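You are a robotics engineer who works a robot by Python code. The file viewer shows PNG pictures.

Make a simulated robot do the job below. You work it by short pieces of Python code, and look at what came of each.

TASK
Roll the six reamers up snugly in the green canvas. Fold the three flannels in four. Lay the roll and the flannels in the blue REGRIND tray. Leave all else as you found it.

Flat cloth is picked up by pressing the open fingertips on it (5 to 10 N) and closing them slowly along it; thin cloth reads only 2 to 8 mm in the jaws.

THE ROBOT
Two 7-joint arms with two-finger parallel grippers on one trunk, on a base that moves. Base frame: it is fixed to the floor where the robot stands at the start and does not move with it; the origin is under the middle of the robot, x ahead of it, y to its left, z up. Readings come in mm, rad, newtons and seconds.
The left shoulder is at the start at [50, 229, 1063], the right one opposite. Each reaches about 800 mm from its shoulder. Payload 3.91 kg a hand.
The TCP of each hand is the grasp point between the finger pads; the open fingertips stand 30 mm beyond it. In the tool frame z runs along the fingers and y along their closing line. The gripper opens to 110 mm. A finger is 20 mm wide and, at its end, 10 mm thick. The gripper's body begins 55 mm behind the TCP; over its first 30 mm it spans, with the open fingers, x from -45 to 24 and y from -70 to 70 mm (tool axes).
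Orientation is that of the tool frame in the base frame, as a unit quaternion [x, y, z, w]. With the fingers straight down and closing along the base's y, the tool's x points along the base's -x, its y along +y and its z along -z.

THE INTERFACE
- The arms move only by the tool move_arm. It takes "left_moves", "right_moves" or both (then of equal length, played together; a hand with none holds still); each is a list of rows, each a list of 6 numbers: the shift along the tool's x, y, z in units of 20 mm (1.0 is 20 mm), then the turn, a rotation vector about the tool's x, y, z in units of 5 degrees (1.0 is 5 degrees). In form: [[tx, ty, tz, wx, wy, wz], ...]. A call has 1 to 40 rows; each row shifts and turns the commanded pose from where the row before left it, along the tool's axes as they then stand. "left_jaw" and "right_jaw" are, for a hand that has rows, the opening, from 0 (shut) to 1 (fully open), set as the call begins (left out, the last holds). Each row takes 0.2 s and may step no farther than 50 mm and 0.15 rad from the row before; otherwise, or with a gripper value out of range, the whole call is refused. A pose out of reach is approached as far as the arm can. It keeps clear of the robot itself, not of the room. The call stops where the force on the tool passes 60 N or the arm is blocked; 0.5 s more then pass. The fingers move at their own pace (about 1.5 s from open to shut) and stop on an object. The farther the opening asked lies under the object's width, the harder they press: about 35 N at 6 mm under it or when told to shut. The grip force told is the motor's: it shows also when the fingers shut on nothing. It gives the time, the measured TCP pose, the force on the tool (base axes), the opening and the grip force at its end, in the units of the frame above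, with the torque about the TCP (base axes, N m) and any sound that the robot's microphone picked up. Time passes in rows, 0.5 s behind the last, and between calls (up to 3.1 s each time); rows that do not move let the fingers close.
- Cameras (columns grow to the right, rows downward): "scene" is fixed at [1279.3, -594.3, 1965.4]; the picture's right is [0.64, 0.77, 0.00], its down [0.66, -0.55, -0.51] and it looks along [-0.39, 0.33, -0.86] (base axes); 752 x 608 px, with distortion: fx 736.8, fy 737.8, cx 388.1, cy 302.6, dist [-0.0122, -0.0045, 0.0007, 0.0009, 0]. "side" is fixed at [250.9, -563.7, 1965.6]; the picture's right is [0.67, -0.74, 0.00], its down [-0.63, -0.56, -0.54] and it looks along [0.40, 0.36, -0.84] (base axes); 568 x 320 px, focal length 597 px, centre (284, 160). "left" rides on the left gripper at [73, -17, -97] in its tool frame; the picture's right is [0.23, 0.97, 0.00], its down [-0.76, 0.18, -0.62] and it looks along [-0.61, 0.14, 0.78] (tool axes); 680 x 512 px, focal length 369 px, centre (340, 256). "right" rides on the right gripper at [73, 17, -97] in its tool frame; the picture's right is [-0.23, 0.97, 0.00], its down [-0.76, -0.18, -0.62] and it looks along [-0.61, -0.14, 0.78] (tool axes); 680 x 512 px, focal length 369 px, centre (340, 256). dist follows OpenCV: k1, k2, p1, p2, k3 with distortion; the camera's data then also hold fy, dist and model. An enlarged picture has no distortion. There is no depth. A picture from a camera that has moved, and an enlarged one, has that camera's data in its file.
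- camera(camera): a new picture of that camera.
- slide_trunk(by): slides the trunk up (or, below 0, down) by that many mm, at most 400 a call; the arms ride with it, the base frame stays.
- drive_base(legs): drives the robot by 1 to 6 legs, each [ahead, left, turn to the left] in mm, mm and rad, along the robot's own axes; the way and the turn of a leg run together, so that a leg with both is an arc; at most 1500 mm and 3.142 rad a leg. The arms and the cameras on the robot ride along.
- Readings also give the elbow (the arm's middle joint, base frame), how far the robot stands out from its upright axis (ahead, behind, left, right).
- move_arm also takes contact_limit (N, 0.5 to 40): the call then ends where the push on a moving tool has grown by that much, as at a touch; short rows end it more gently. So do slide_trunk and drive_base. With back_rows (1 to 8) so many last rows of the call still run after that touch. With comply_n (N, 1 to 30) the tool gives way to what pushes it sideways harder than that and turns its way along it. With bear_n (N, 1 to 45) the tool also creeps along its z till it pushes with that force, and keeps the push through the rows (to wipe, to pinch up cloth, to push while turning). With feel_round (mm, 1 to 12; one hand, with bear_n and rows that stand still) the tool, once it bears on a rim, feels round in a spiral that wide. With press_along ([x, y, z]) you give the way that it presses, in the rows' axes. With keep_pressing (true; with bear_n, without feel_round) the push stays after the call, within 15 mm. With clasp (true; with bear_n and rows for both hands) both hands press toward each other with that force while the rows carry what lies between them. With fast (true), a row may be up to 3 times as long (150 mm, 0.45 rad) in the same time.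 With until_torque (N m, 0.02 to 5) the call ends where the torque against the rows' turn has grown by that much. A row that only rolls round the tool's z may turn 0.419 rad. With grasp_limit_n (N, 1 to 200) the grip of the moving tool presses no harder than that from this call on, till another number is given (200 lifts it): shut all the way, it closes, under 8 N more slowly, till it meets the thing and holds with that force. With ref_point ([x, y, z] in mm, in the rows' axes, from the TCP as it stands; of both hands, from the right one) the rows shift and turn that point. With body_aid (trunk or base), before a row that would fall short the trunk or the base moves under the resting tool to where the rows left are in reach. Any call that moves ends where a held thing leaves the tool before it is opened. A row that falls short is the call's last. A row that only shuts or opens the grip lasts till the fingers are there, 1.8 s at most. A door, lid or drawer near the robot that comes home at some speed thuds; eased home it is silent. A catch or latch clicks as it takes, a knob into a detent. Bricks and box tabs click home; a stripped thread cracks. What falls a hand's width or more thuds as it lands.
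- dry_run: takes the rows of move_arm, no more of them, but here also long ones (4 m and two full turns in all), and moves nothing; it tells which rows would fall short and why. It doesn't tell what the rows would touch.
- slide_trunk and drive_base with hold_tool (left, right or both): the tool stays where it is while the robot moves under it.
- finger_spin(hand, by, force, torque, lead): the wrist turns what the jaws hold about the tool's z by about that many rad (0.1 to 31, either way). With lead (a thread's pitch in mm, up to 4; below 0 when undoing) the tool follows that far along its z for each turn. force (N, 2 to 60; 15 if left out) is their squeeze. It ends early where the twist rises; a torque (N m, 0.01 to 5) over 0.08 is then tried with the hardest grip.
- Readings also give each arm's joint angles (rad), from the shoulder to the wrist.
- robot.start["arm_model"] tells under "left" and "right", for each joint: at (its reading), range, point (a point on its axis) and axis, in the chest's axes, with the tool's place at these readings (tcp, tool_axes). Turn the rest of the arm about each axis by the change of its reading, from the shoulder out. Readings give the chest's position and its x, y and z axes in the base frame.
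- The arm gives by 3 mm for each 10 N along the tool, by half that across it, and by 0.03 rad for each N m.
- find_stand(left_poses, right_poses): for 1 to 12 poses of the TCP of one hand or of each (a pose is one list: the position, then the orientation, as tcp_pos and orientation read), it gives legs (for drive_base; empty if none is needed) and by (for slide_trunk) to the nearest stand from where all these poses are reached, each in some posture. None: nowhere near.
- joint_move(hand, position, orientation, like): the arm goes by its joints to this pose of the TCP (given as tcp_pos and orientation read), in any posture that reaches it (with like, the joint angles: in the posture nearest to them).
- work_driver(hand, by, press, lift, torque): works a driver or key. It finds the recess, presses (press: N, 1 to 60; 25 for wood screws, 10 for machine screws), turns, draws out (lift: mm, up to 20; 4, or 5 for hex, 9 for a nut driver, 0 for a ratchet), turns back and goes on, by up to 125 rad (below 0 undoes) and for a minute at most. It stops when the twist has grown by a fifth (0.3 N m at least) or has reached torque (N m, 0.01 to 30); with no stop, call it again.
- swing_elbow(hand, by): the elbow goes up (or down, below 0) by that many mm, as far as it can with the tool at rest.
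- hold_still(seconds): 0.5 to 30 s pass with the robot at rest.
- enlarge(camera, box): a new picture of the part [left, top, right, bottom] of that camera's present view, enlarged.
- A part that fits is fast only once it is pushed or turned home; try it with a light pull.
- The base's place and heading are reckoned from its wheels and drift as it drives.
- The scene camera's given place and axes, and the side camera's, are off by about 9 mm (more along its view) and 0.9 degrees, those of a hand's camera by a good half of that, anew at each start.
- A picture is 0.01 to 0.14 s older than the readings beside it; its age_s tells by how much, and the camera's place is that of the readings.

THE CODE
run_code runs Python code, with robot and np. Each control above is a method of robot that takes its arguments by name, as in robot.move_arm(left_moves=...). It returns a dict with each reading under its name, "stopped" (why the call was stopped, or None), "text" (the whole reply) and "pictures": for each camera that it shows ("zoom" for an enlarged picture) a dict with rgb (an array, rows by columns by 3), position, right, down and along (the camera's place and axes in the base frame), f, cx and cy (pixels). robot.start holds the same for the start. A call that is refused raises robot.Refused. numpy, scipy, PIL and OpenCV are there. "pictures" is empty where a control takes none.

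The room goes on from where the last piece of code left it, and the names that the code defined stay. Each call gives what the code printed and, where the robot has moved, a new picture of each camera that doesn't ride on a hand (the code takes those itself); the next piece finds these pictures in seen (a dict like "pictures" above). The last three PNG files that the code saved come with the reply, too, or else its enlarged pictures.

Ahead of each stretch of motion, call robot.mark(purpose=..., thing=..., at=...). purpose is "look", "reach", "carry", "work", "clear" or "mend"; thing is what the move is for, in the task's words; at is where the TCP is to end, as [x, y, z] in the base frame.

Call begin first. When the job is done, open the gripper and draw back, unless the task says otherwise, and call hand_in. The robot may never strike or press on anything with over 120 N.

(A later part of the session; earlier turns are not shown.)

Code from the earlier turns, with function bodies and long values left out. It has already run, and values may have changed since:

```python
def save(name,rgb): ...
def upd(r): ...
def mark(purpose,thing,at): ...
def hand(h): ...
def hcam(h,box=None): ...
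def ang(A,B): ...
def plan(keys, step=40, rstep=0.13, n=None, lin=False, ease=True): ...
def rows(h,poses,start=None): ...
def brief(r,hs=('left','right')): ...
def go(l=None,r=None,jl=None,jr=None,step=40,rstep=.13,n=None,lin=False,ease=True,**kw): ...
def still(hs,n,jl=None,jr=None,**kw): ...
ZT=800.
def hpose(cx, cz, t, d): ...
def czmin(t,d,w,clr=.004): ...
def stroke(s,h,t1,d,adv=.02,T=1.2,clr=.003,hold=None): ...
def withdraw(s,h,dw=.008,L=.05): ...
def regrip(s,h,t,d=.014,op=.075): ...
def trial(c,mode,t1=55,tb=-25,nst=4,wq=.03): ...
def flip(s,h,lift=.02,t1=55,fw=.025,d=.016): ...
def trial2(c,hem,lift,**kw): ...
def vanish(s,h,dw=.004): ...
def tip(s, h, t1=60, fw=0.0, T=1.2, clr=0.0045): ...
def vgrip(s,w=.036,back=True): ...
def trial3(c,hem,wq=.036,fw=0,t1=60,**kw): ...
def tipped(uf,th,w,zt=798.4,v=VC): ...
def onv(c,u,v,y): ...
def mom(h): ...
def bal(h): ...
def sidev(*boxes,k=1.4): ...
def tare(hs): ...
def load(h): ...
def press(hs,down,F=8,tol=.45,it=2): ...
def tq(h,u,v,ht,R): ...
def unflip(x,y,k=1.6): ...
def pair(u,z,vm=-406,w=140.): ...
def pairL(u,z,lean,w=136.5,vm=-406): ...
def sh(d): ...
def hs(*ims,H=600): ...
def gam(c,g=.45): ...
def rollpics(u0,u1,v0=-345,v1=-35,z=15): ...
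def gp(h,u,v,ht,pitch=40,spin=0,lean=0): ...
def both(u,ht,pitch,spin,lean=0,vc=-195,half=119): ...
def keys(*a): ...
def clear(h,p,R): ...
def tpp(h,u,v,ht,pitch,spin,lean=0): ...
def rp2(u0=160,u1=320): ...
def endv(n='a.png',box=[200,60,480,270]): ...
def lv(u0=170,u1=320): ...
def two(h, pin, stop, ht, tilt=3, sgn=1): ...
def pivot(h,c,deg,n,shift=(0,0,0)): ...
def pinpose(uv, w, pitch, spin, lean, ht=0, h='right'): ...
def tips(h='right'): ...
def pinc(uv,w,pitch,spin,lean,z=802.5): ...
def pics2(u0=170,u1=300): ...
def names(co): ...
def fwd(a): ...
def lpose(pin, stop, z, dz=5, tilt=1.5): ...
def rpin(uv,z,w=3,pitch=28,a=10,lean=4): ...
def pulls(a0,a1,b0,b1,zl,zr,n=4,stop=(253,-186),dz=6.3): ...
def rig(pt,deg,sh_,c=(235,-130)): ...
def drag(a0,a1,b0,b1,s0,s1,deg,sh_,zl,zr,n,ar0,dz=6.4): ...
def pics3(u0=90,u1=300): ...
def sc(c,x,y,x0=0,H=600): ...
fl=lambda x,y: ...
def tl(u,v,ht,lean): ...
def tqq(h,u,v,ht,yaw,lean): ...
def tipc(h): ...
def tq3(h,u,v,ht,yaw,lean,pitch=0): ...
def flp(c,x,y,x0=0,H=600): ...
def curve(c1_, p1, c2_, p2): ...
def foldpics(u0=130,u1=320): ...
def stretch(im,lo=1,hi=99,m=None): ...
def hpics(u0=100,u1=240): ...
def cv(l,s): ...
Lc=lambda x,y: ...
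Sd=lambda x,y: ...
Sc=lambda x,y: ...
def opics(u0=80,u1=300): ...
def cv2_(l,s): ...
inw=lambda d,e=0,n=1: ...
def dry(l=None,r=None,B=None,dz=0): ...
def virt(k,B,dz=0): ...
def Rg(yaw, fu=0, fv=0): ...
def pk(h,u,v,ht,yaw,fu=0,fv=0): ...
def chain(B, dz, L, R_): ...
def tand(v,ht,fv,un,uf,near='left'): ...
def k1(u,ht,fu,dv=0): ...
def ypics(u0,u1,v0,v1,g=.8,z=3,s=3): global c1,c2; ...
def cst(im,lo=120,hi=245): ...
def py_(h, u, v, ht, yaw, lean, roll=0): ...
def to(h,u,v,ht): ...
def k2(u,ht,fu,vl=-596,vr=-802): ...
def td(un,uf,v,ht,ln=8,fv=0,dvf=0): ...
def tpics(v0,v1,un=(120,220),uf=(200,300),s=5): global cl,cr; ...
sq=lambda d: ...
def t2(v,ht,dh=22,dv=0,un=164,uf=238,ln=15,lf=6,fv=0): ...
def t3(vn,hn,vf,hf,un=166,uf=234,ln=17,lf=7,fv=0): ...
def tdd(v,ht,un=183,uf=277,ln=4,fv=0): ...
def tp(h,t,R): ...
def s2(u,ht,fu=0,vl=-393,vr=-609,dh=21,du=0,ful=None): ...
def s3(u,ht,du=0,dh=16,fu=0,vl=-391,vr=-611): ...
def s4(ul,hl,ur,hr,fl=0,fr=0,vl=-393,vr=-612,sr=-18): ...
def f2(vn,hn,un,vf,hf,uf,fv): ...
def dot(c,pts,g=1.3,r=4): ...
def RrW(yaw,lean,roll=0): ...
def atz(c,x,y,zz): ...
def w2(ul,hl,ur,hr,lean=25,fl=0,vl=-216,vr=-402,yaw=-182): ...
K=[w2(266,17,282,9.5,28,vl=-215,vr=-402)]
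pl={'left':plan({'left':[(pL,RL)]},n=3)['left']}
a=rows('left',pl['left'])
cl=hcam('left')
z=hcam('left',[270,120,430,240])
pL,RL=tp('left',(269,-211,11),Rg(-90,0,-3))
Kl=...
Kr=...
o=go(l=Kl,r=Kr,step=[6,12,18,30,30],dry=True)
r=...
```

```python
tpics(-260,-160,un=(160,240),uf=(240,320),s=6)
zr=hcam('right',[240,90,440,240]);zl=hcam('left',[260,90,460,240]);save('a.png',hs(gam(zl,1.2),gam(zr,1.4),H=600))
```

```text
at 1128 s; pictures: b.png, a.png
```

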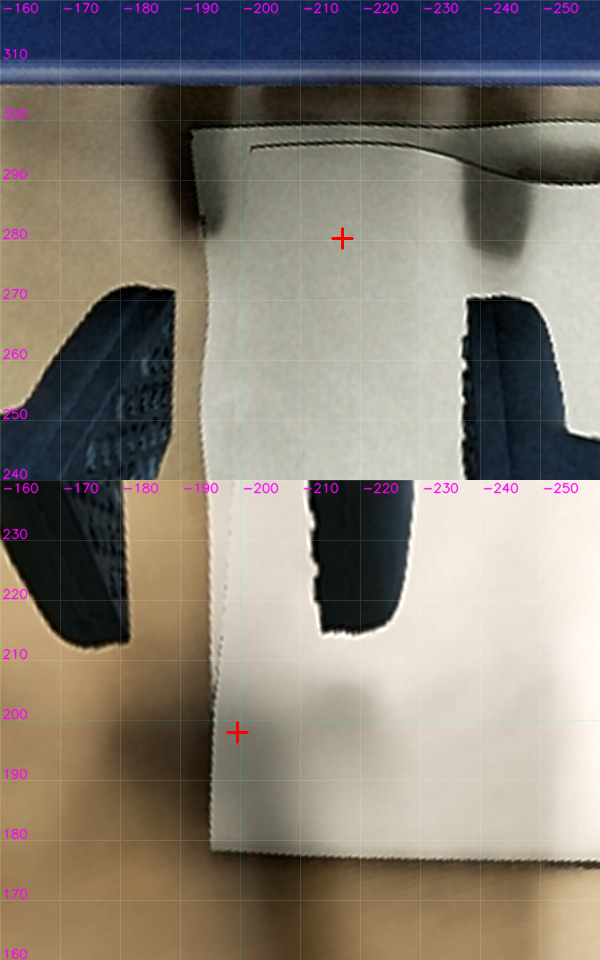

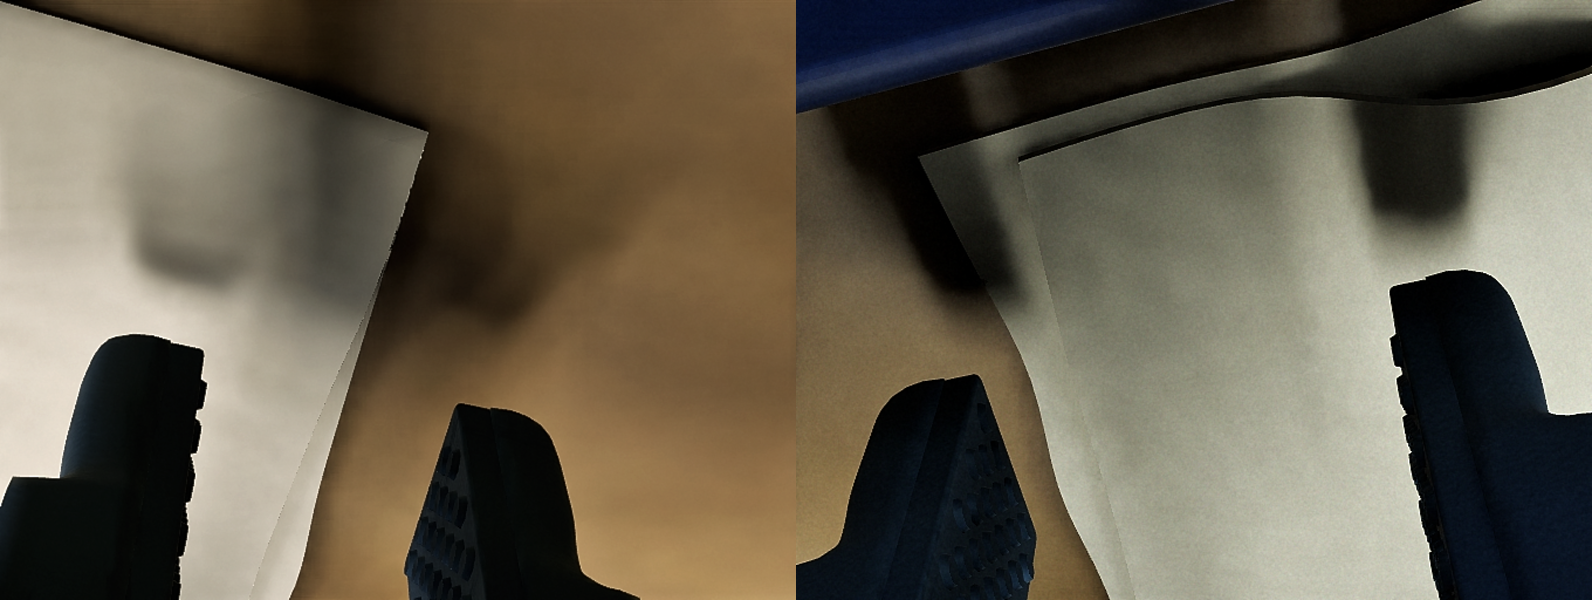

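```python
pL,RL=pk('left',197,-206,6,0,-14,4);pr,Rr=pk('right',282,-219.5,6,-180,5,2)
mark('reach','white flannel',pL)
r=go(l=[(pL,RL)],r=[(pr,Rr)],jl=28,jr=39,n=3)
press(['left','right'],5,F=7.5,it=0)
print(tipc('left'),tipc('right'))
zr=hcam('right',[240,110,440,260]);zl=hcam('left',[260,110,460,260]);save('a.png',hs(gam(zl,1.0),gam(zr,1.0),H=600))
```

```text
left [ 189.  -203.6  836.4] z [0.24, -0.07, -0.97] F [0.4 0.3 0.8] w 27.9 g 0.0
right [ 284.9 -218.2  839.5] z [-0.08, -0.03, -1.0] F [-0.4 -0.4  0.4] w 38.4 g 0.1
t 1129.6 ["left joints allow a turn about the tool's z of: [4.538, -1.571]", "right joints allow a turn about the tool's z of: [2.094, -4.014]", 'stops so far: 1']
left [ 190.4 -204.8  829.9] z [0.24, -0.06, -0.97] F [-2.5  1.5  8.2] w 27.9 g 0.1
right [ 284.4 -218.5  834.3] z [-0.08, -0.03, -1.0] F [-1.  -1.2  8.8] w 38.1 g 0.0
t 1130.7 ["left joints allow a turn about the tool's z of: [4.538, -1.571]", "right joints allow a turn about the tool's z of: [2.094, -4.014]", 'stops so far: 1']
left balance -0.31 N 7.9 corr 0
right balance 0.47 N 8.3 corr 0.16
[ 197.8 -206.7    2.3] [ 282.  -219.4    1.9]
at 1131 s; pictures: scene, side, a.png
```

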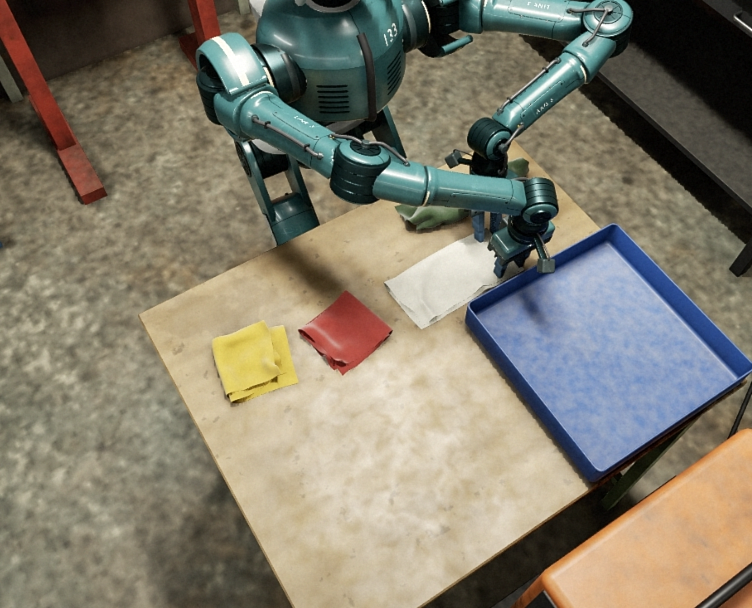

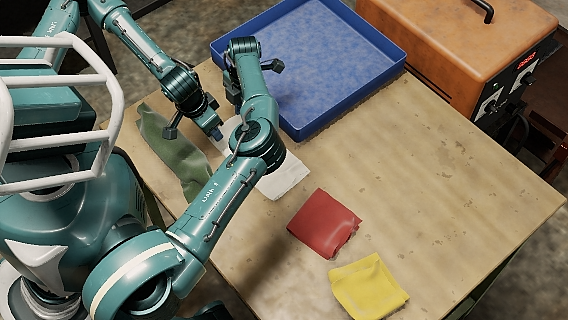

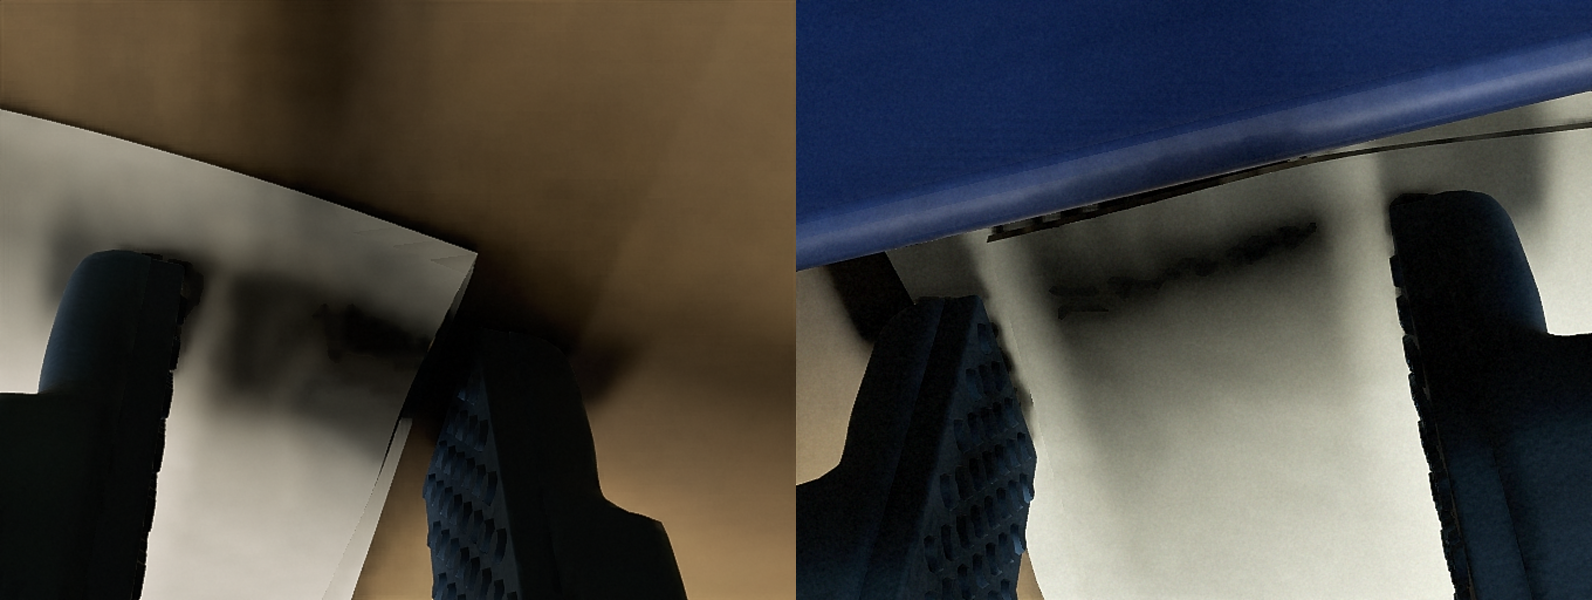

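```python
mark('work','white flannel',hand('left')[0])
r=upd(robot.move_arm(left_moves=[[0,0,0,.2,0,0]]*2+[[0.]*6]*3,right_moves=[[0.]*6]*5,left_jaw=0,right_jaw=0,bear_n=7));brief(r,['left','right'])
print(tipc('left'),tipc('right'))
ypics(150,330,-460,-160,g=1.1,s=3)
zr=hcam('right',[240,110,440,260]);zl=hcam('left',[260,110,460,260]);save('a.png',hs(gam(zl,.8),gam(zr,.8),H=600))
```

```text
left [ 193.  -205.2  831.9] z [0.25, -0.11, -0.96] F [2.5 0.6 8.2] w 2.1 g 35.3
right [ 283.8 -218.4  835.3] z [-0.08, -0.03, -1.0] F [-1.1 -0.2  8.7] w 8.1 g 26.5
t 1132.0 ["left joints allow a turn about the tool's z of: [4.538, -1.571]", "right joints allow a turn about the tool's z of: [2.094, -4.014]", 'stops so far: 1']
[ 200.4 -208.4    4.4] [ 281.2 -219.4    2.9]
at 1132 s; pictures: scene, side, b.png, c.png, a.png
```

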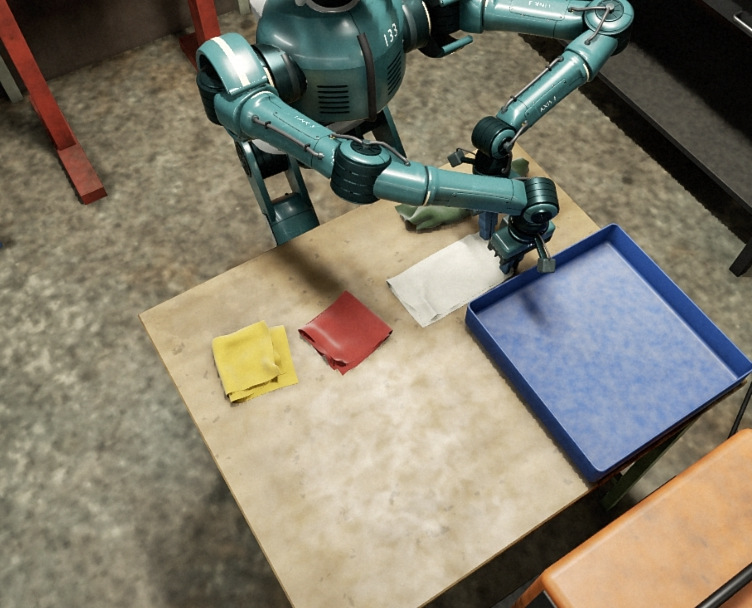

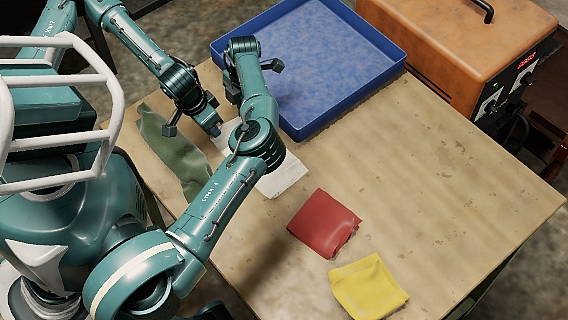

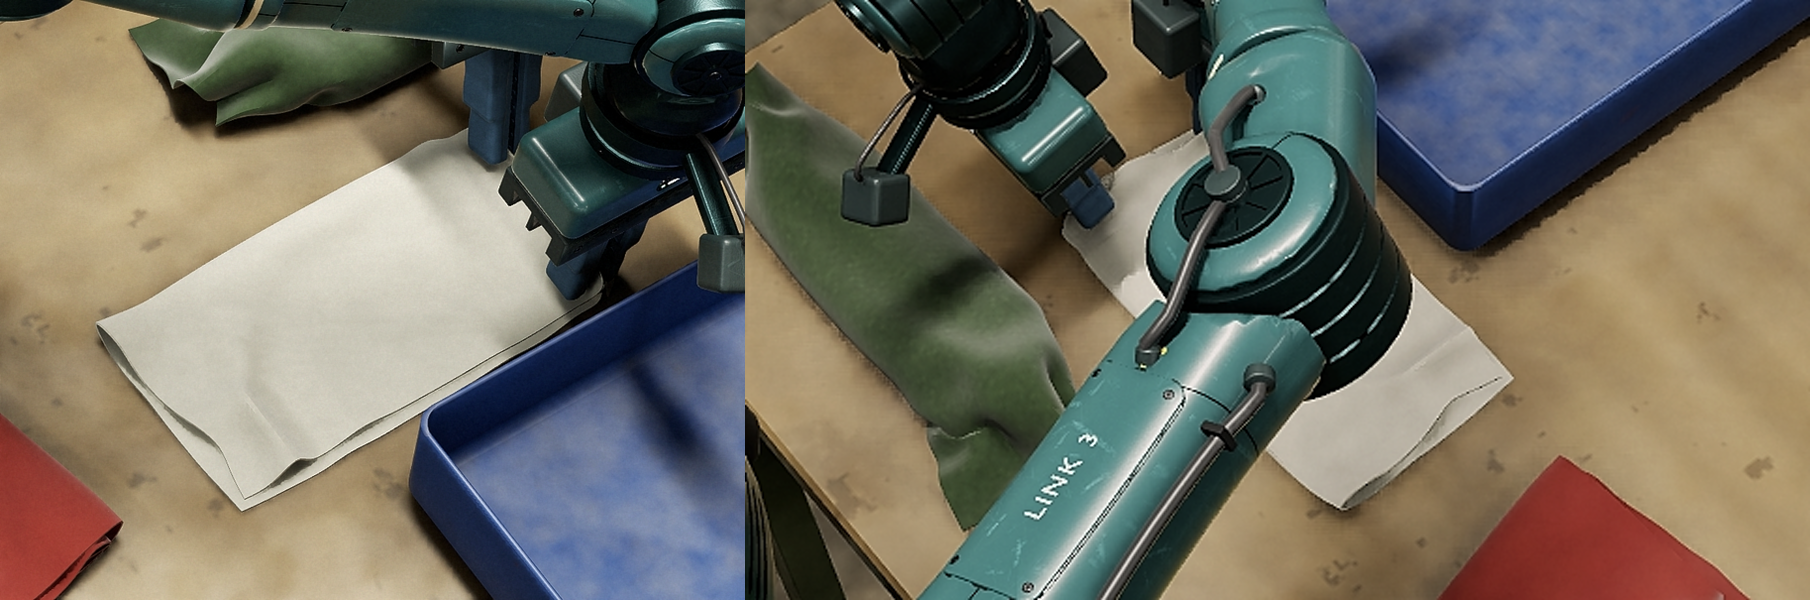

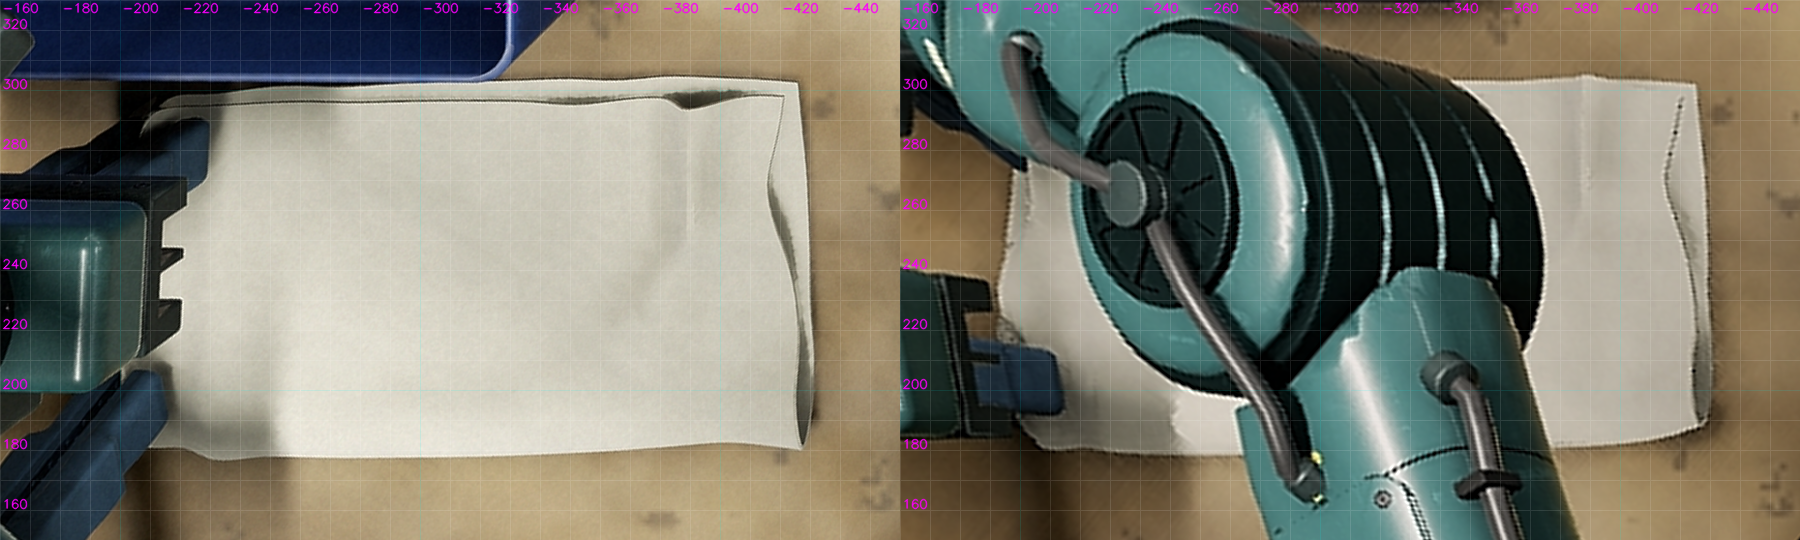

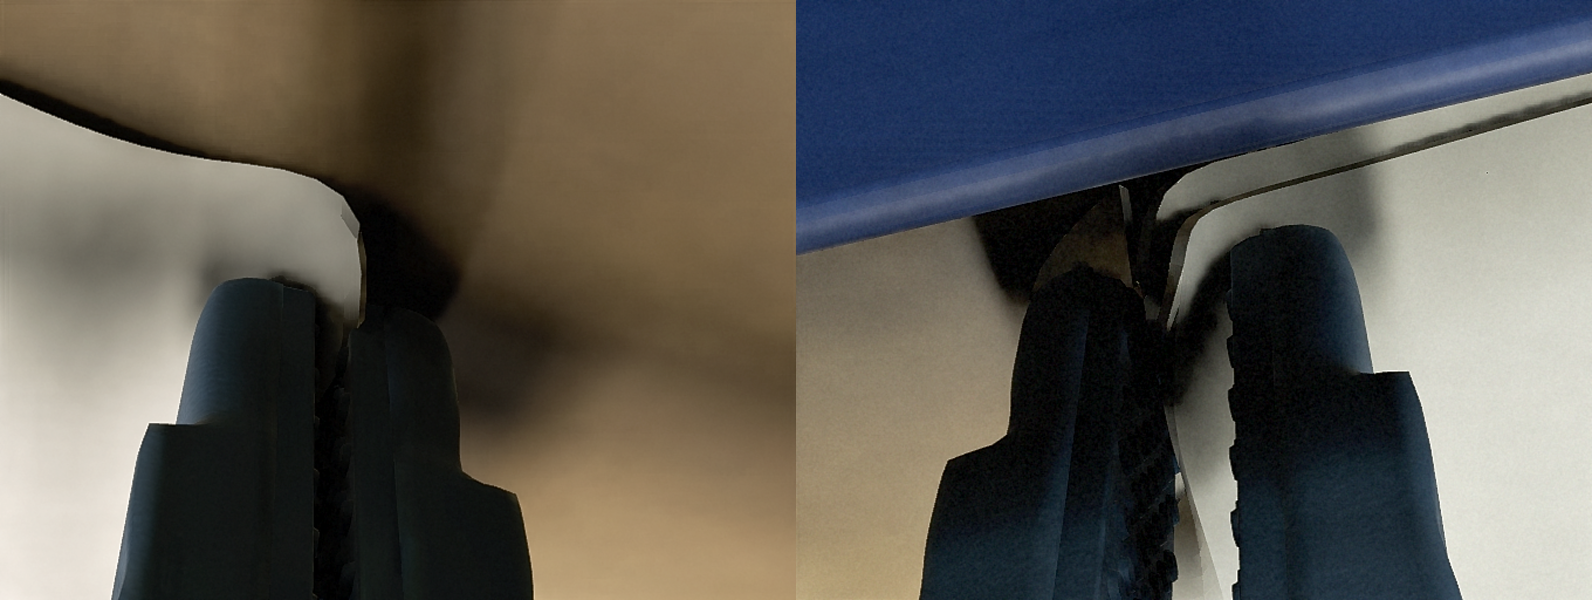

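```python
K=[f2(-210,24,199,-221,22,281,4),f2(-232,58,199,-241,52,281,-3)]
mark('work','white flannel',K[-1][0][0])
r=go(l=[k[0] for k in K],r=[k[1] for k in K],step=[9,16],rstep=.06)
print(tipc('left'),tipc('right'))
ypics(150,330,-460,-160,g=1.1,s=3)
```

```text
left [ 190.5 -233.6  882.2] z [0.24, 0.06, -0.97] F [2.4 0.1 0.7] w 1.8 g 35.1
right [ 283.3 -242.1  880.6] z [-0.09, 0.05, -0.99] F [-2.7 -0.2  0.2] w 3.3 g 9.5
t 1133.8 ["left joints allow a turn about the tool's z of: [4.538, -1.396]", "right joints allow a turn about the tool's z of: [2.094, -4.014]", 'stops so far: 1']
[ 197.7 -231.8   54.5] [ 280.7 -240.6   48.3]
at 1134 s; pictures: scene, side, a.png, b.png, c.png
```

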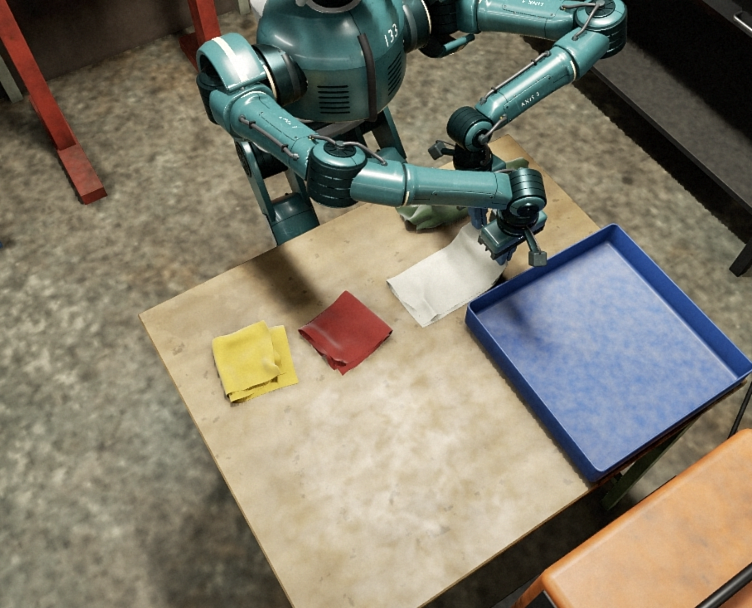

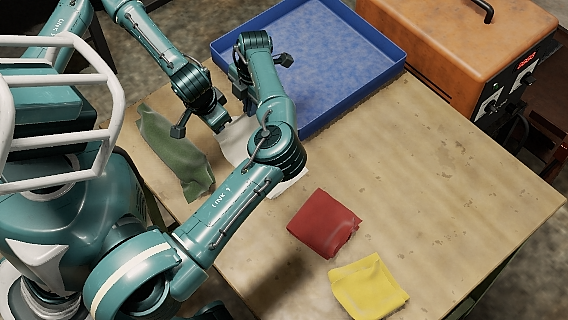

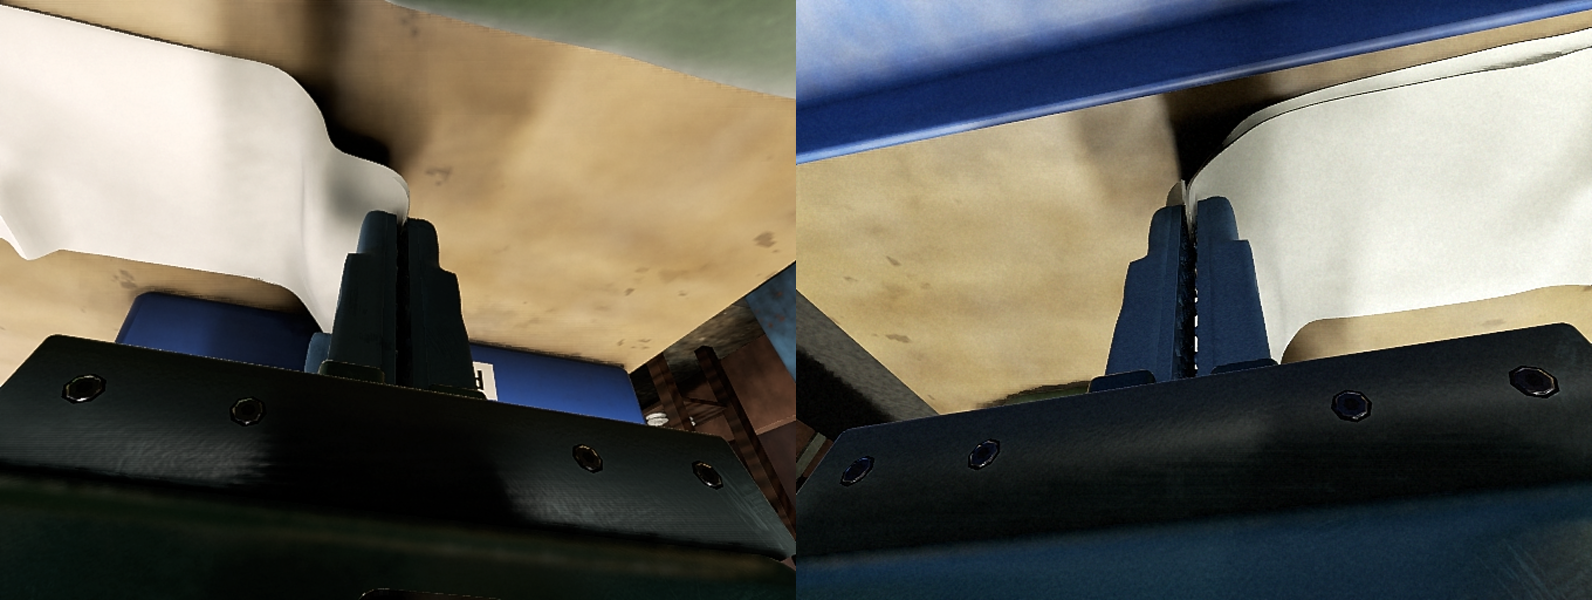

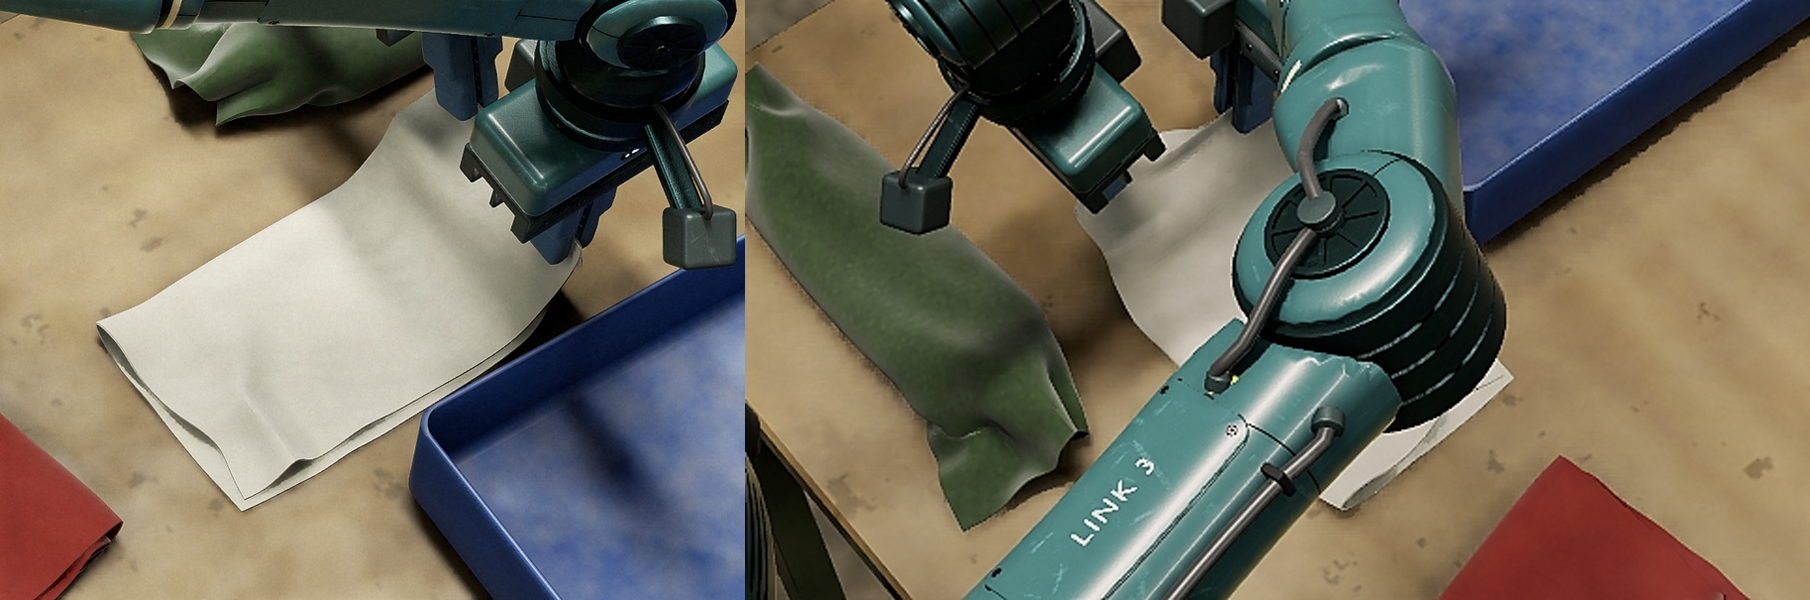

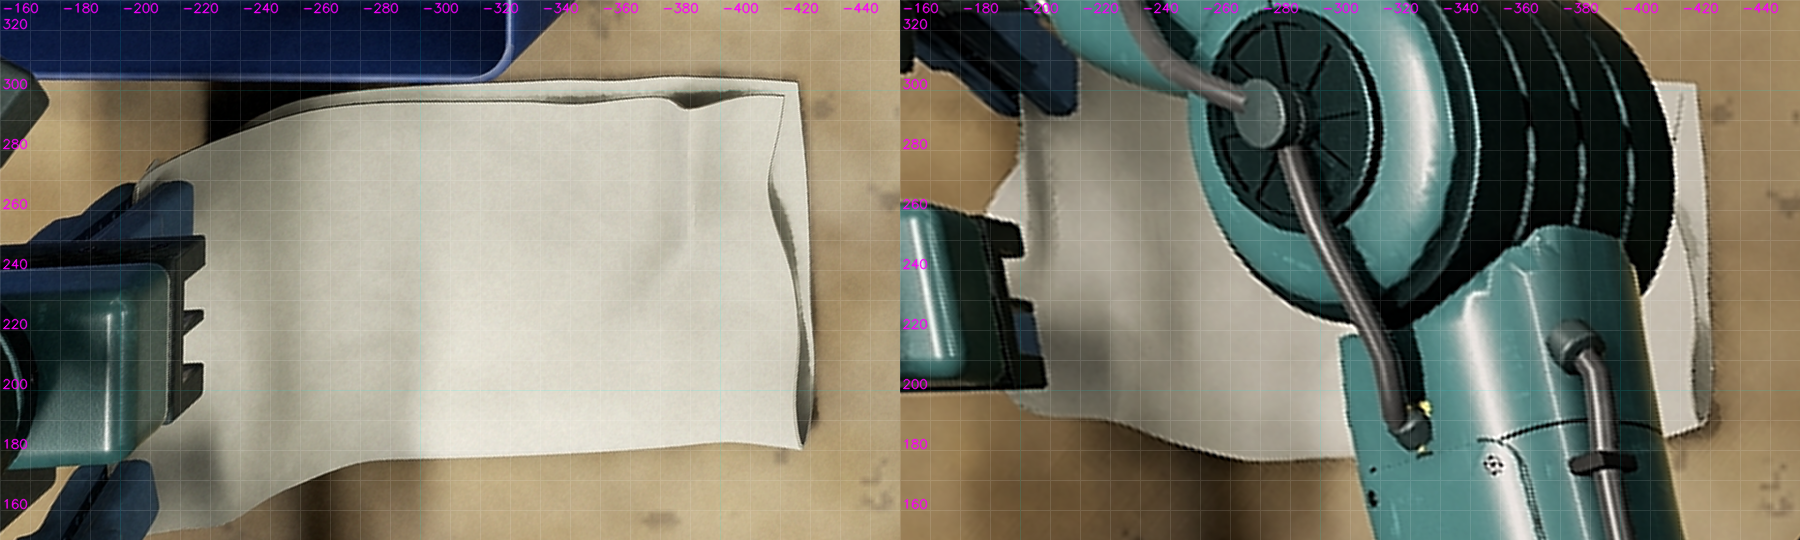

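```python
K=[f2(-288,82,199.5,-290,73,280.5,-12),f2(-348,72,201,-343,63,281.5,-20),f2(-384,45,202,-375,41,282.5,-25),f2(-395,22,203,-386,22,283.5,-27)]
o=go(l=[k[0] for k in K],r=[k[1] for k in K],step=[22,22,18,12],rstep=.06,dry=True)
if 'every row' in o['text']:
    mark('work','white flannel',K[-1][0][0])
    r=go(l=[k[0] for k in K],r=[k[1] for k in K],step=[22,22,18,12],rstep=.06)
    print(tipc('left'),tipc('right'))
    ypics(150,330,-480,-260,g=1.1,s=4)
```

```text
13 rows: every row is in reach
left [ 196.9 -408.4  846.3] z [0.23, 0.45, -0.86] F [2.2 0.5 1.2] w 1.8 g 35.0
right [ 286. -400.  850.] z [-0.09, 0.45, -0.89] F [-2.  -0.2  0.4] w 3.3 g 9.4
t 1136.6 ["left joints allow a turn about the tool's z of: [4.538, -1.396]", "right joints allow a turn about the tool's z of: [2.618, -3.84]", 'stops so far: 1']
[ 203.7 -395.    21.8] [ 283.3 -386.5   20.9]
at 1137 s; pictures: scene, side, a.png, b.png, c.png
```

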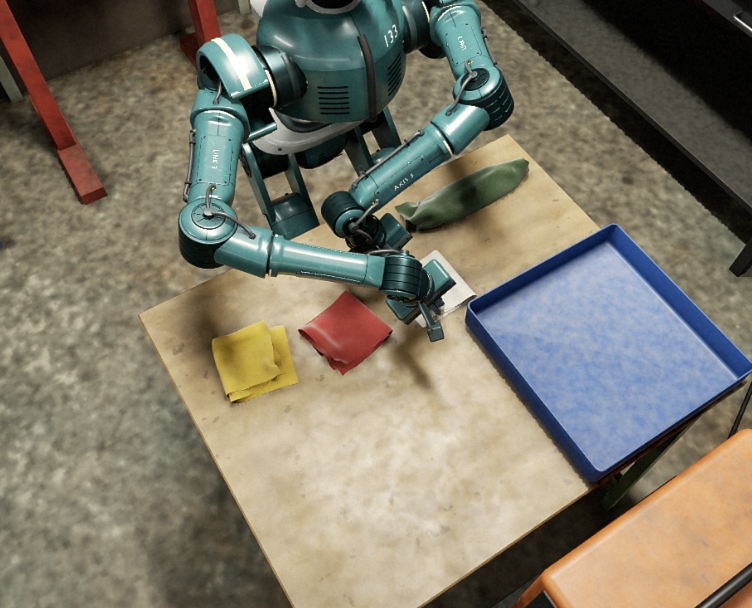

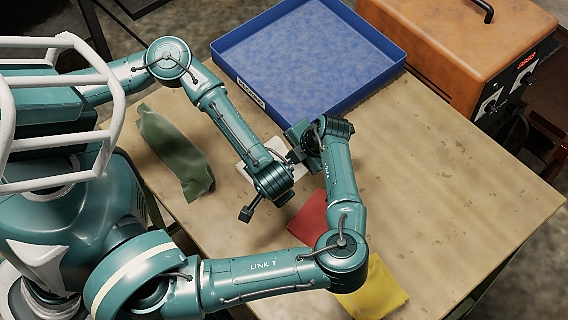

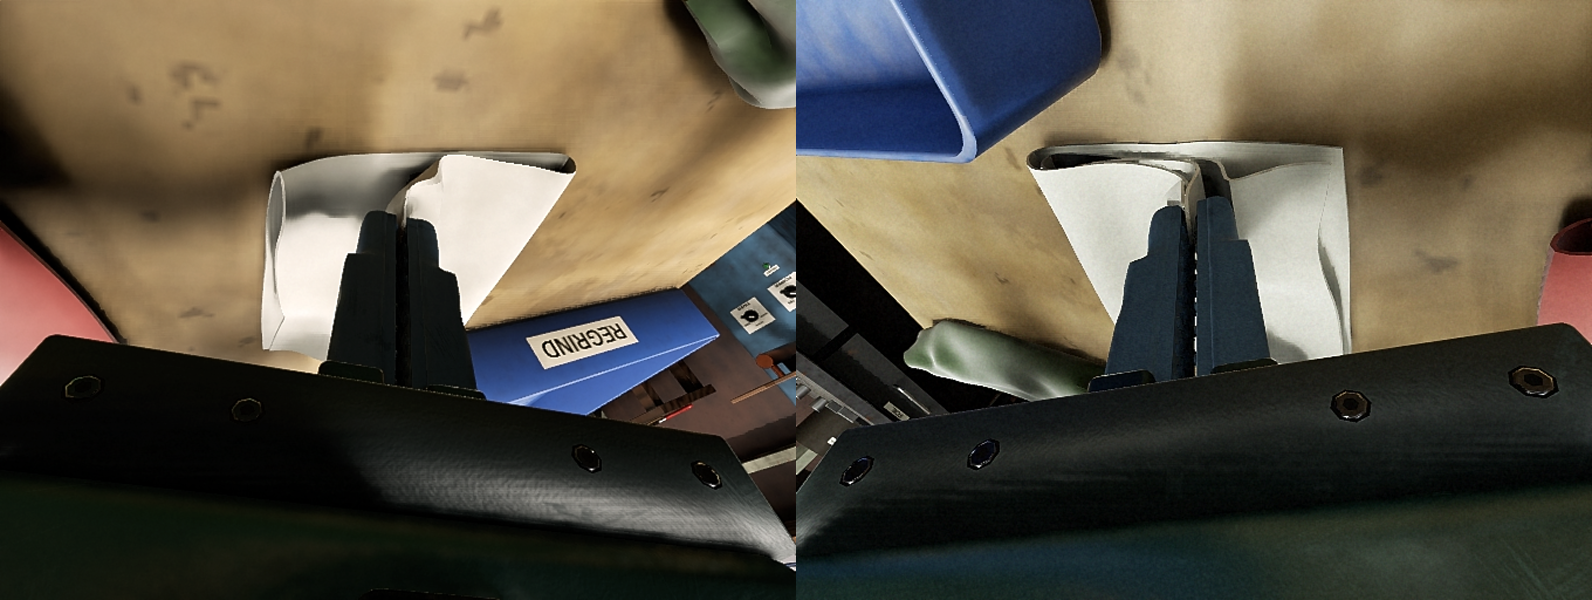

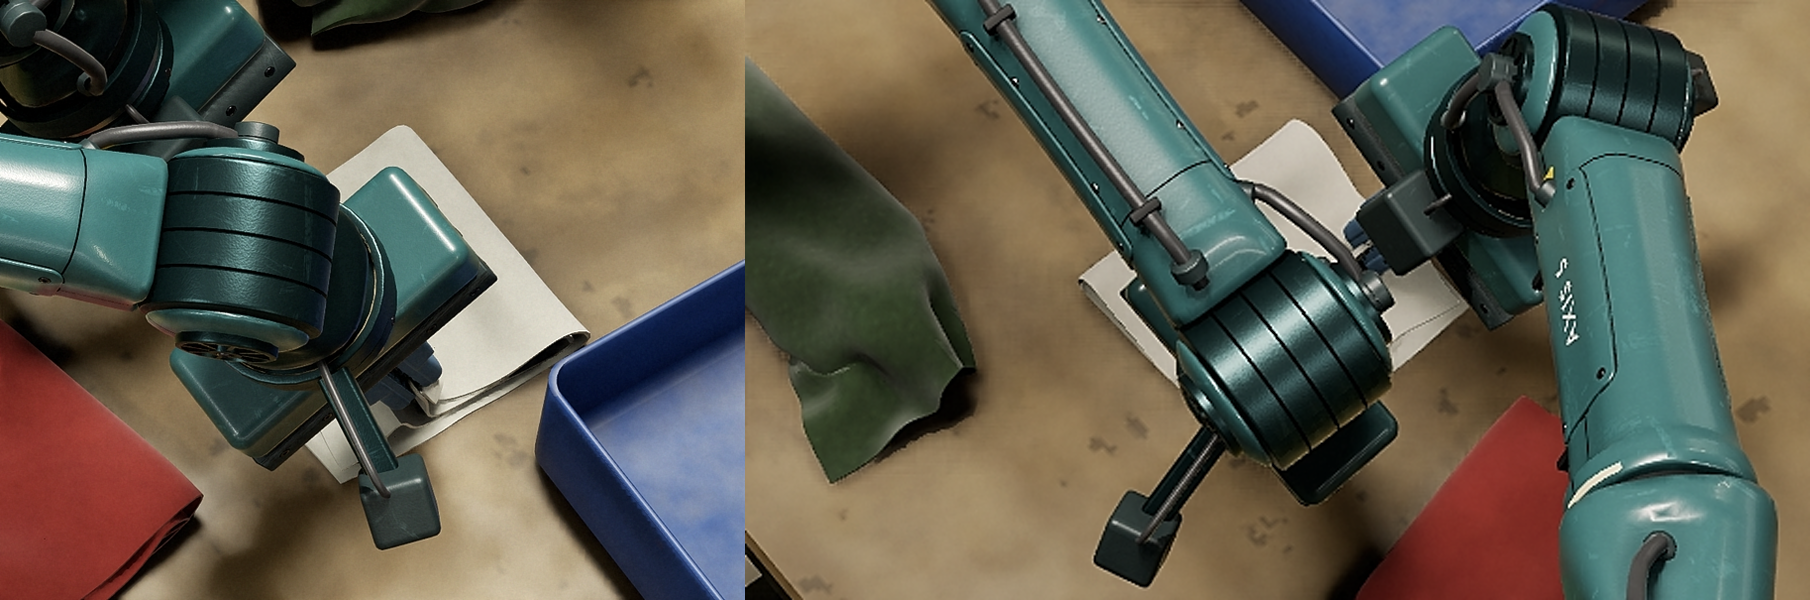

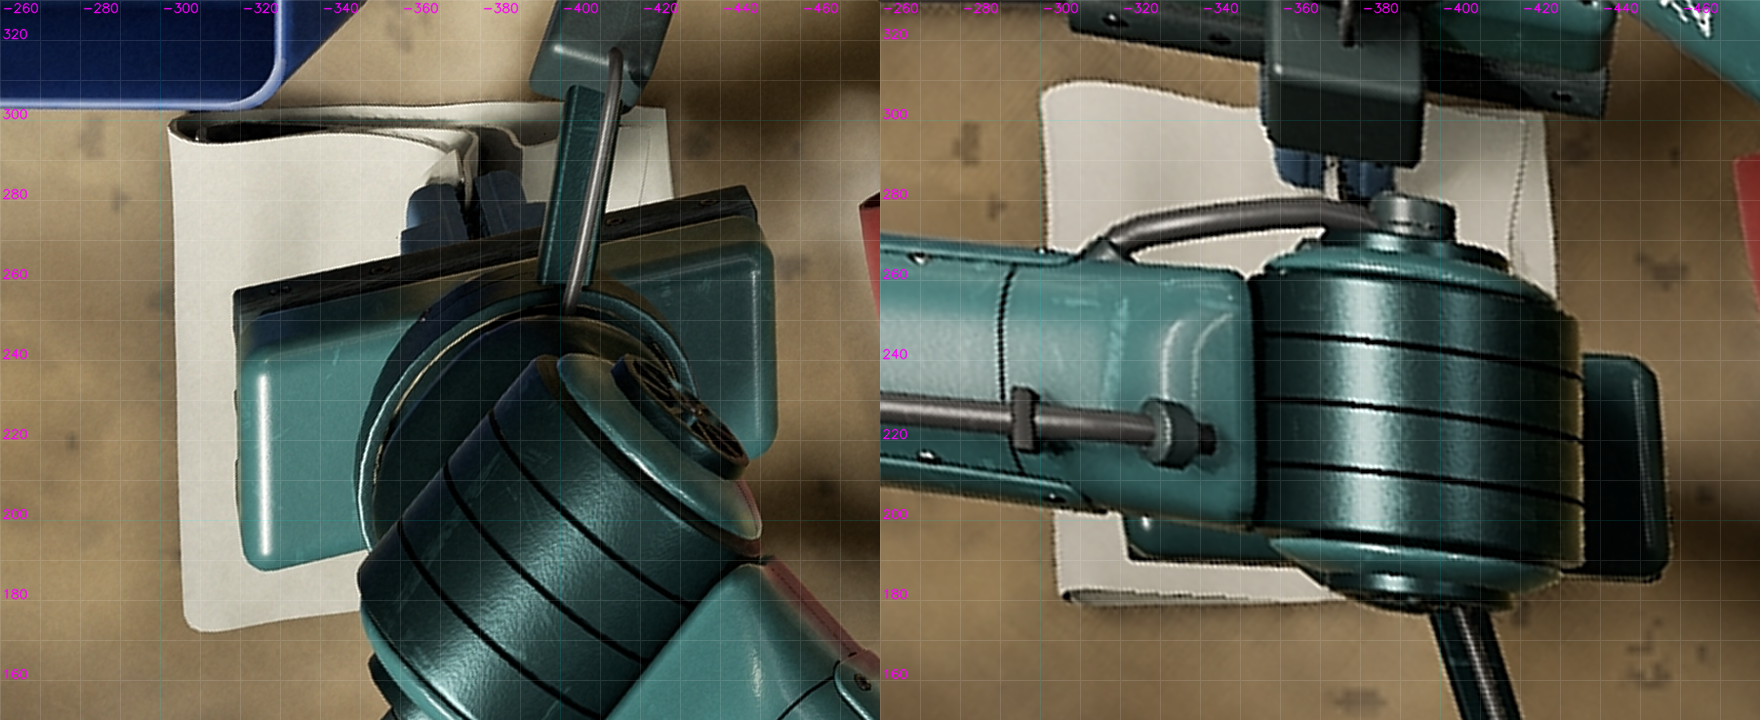

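```python
K=[f2(-397,22,203,-389,22,283.5,-20),f2(-402,19,203,-396,17,283.5,0)]
mark('work','white flannel',K[-1][0][0])
r=go(l=[k[0] for k in K],r=[k[1] for k in K],step=10,rstep=.1,jl=36,jr=42)
print(tipc('left'),tipc('right'))
ypics(150,330,-480,-260,g=1.0,s=4)
```

```text
left [ 193.9 -402.6  847.3] z [0.24, -0.0, -0.97] F [0.4 0.3 0.8] w 36.0 g 0.1
right [ 287.3 -396.8  850. ] z [-0.08, 0.0, -1.0] F [-0.2 -0.5  0.2] w 42.3 g 0.1
t 1138.4 ["left joints allow a turn about the tool's z of: [4.712, -1.222]", "right joints allow a turn about the tool's z of: [2.094, -4.014]", 'stops so far: 1']
[ 201.1 -402.6   19.6] [ 284.8 -396.7   17.6]
at 1138 s; pictures: scene, side, a.png, b.png, c.png
```

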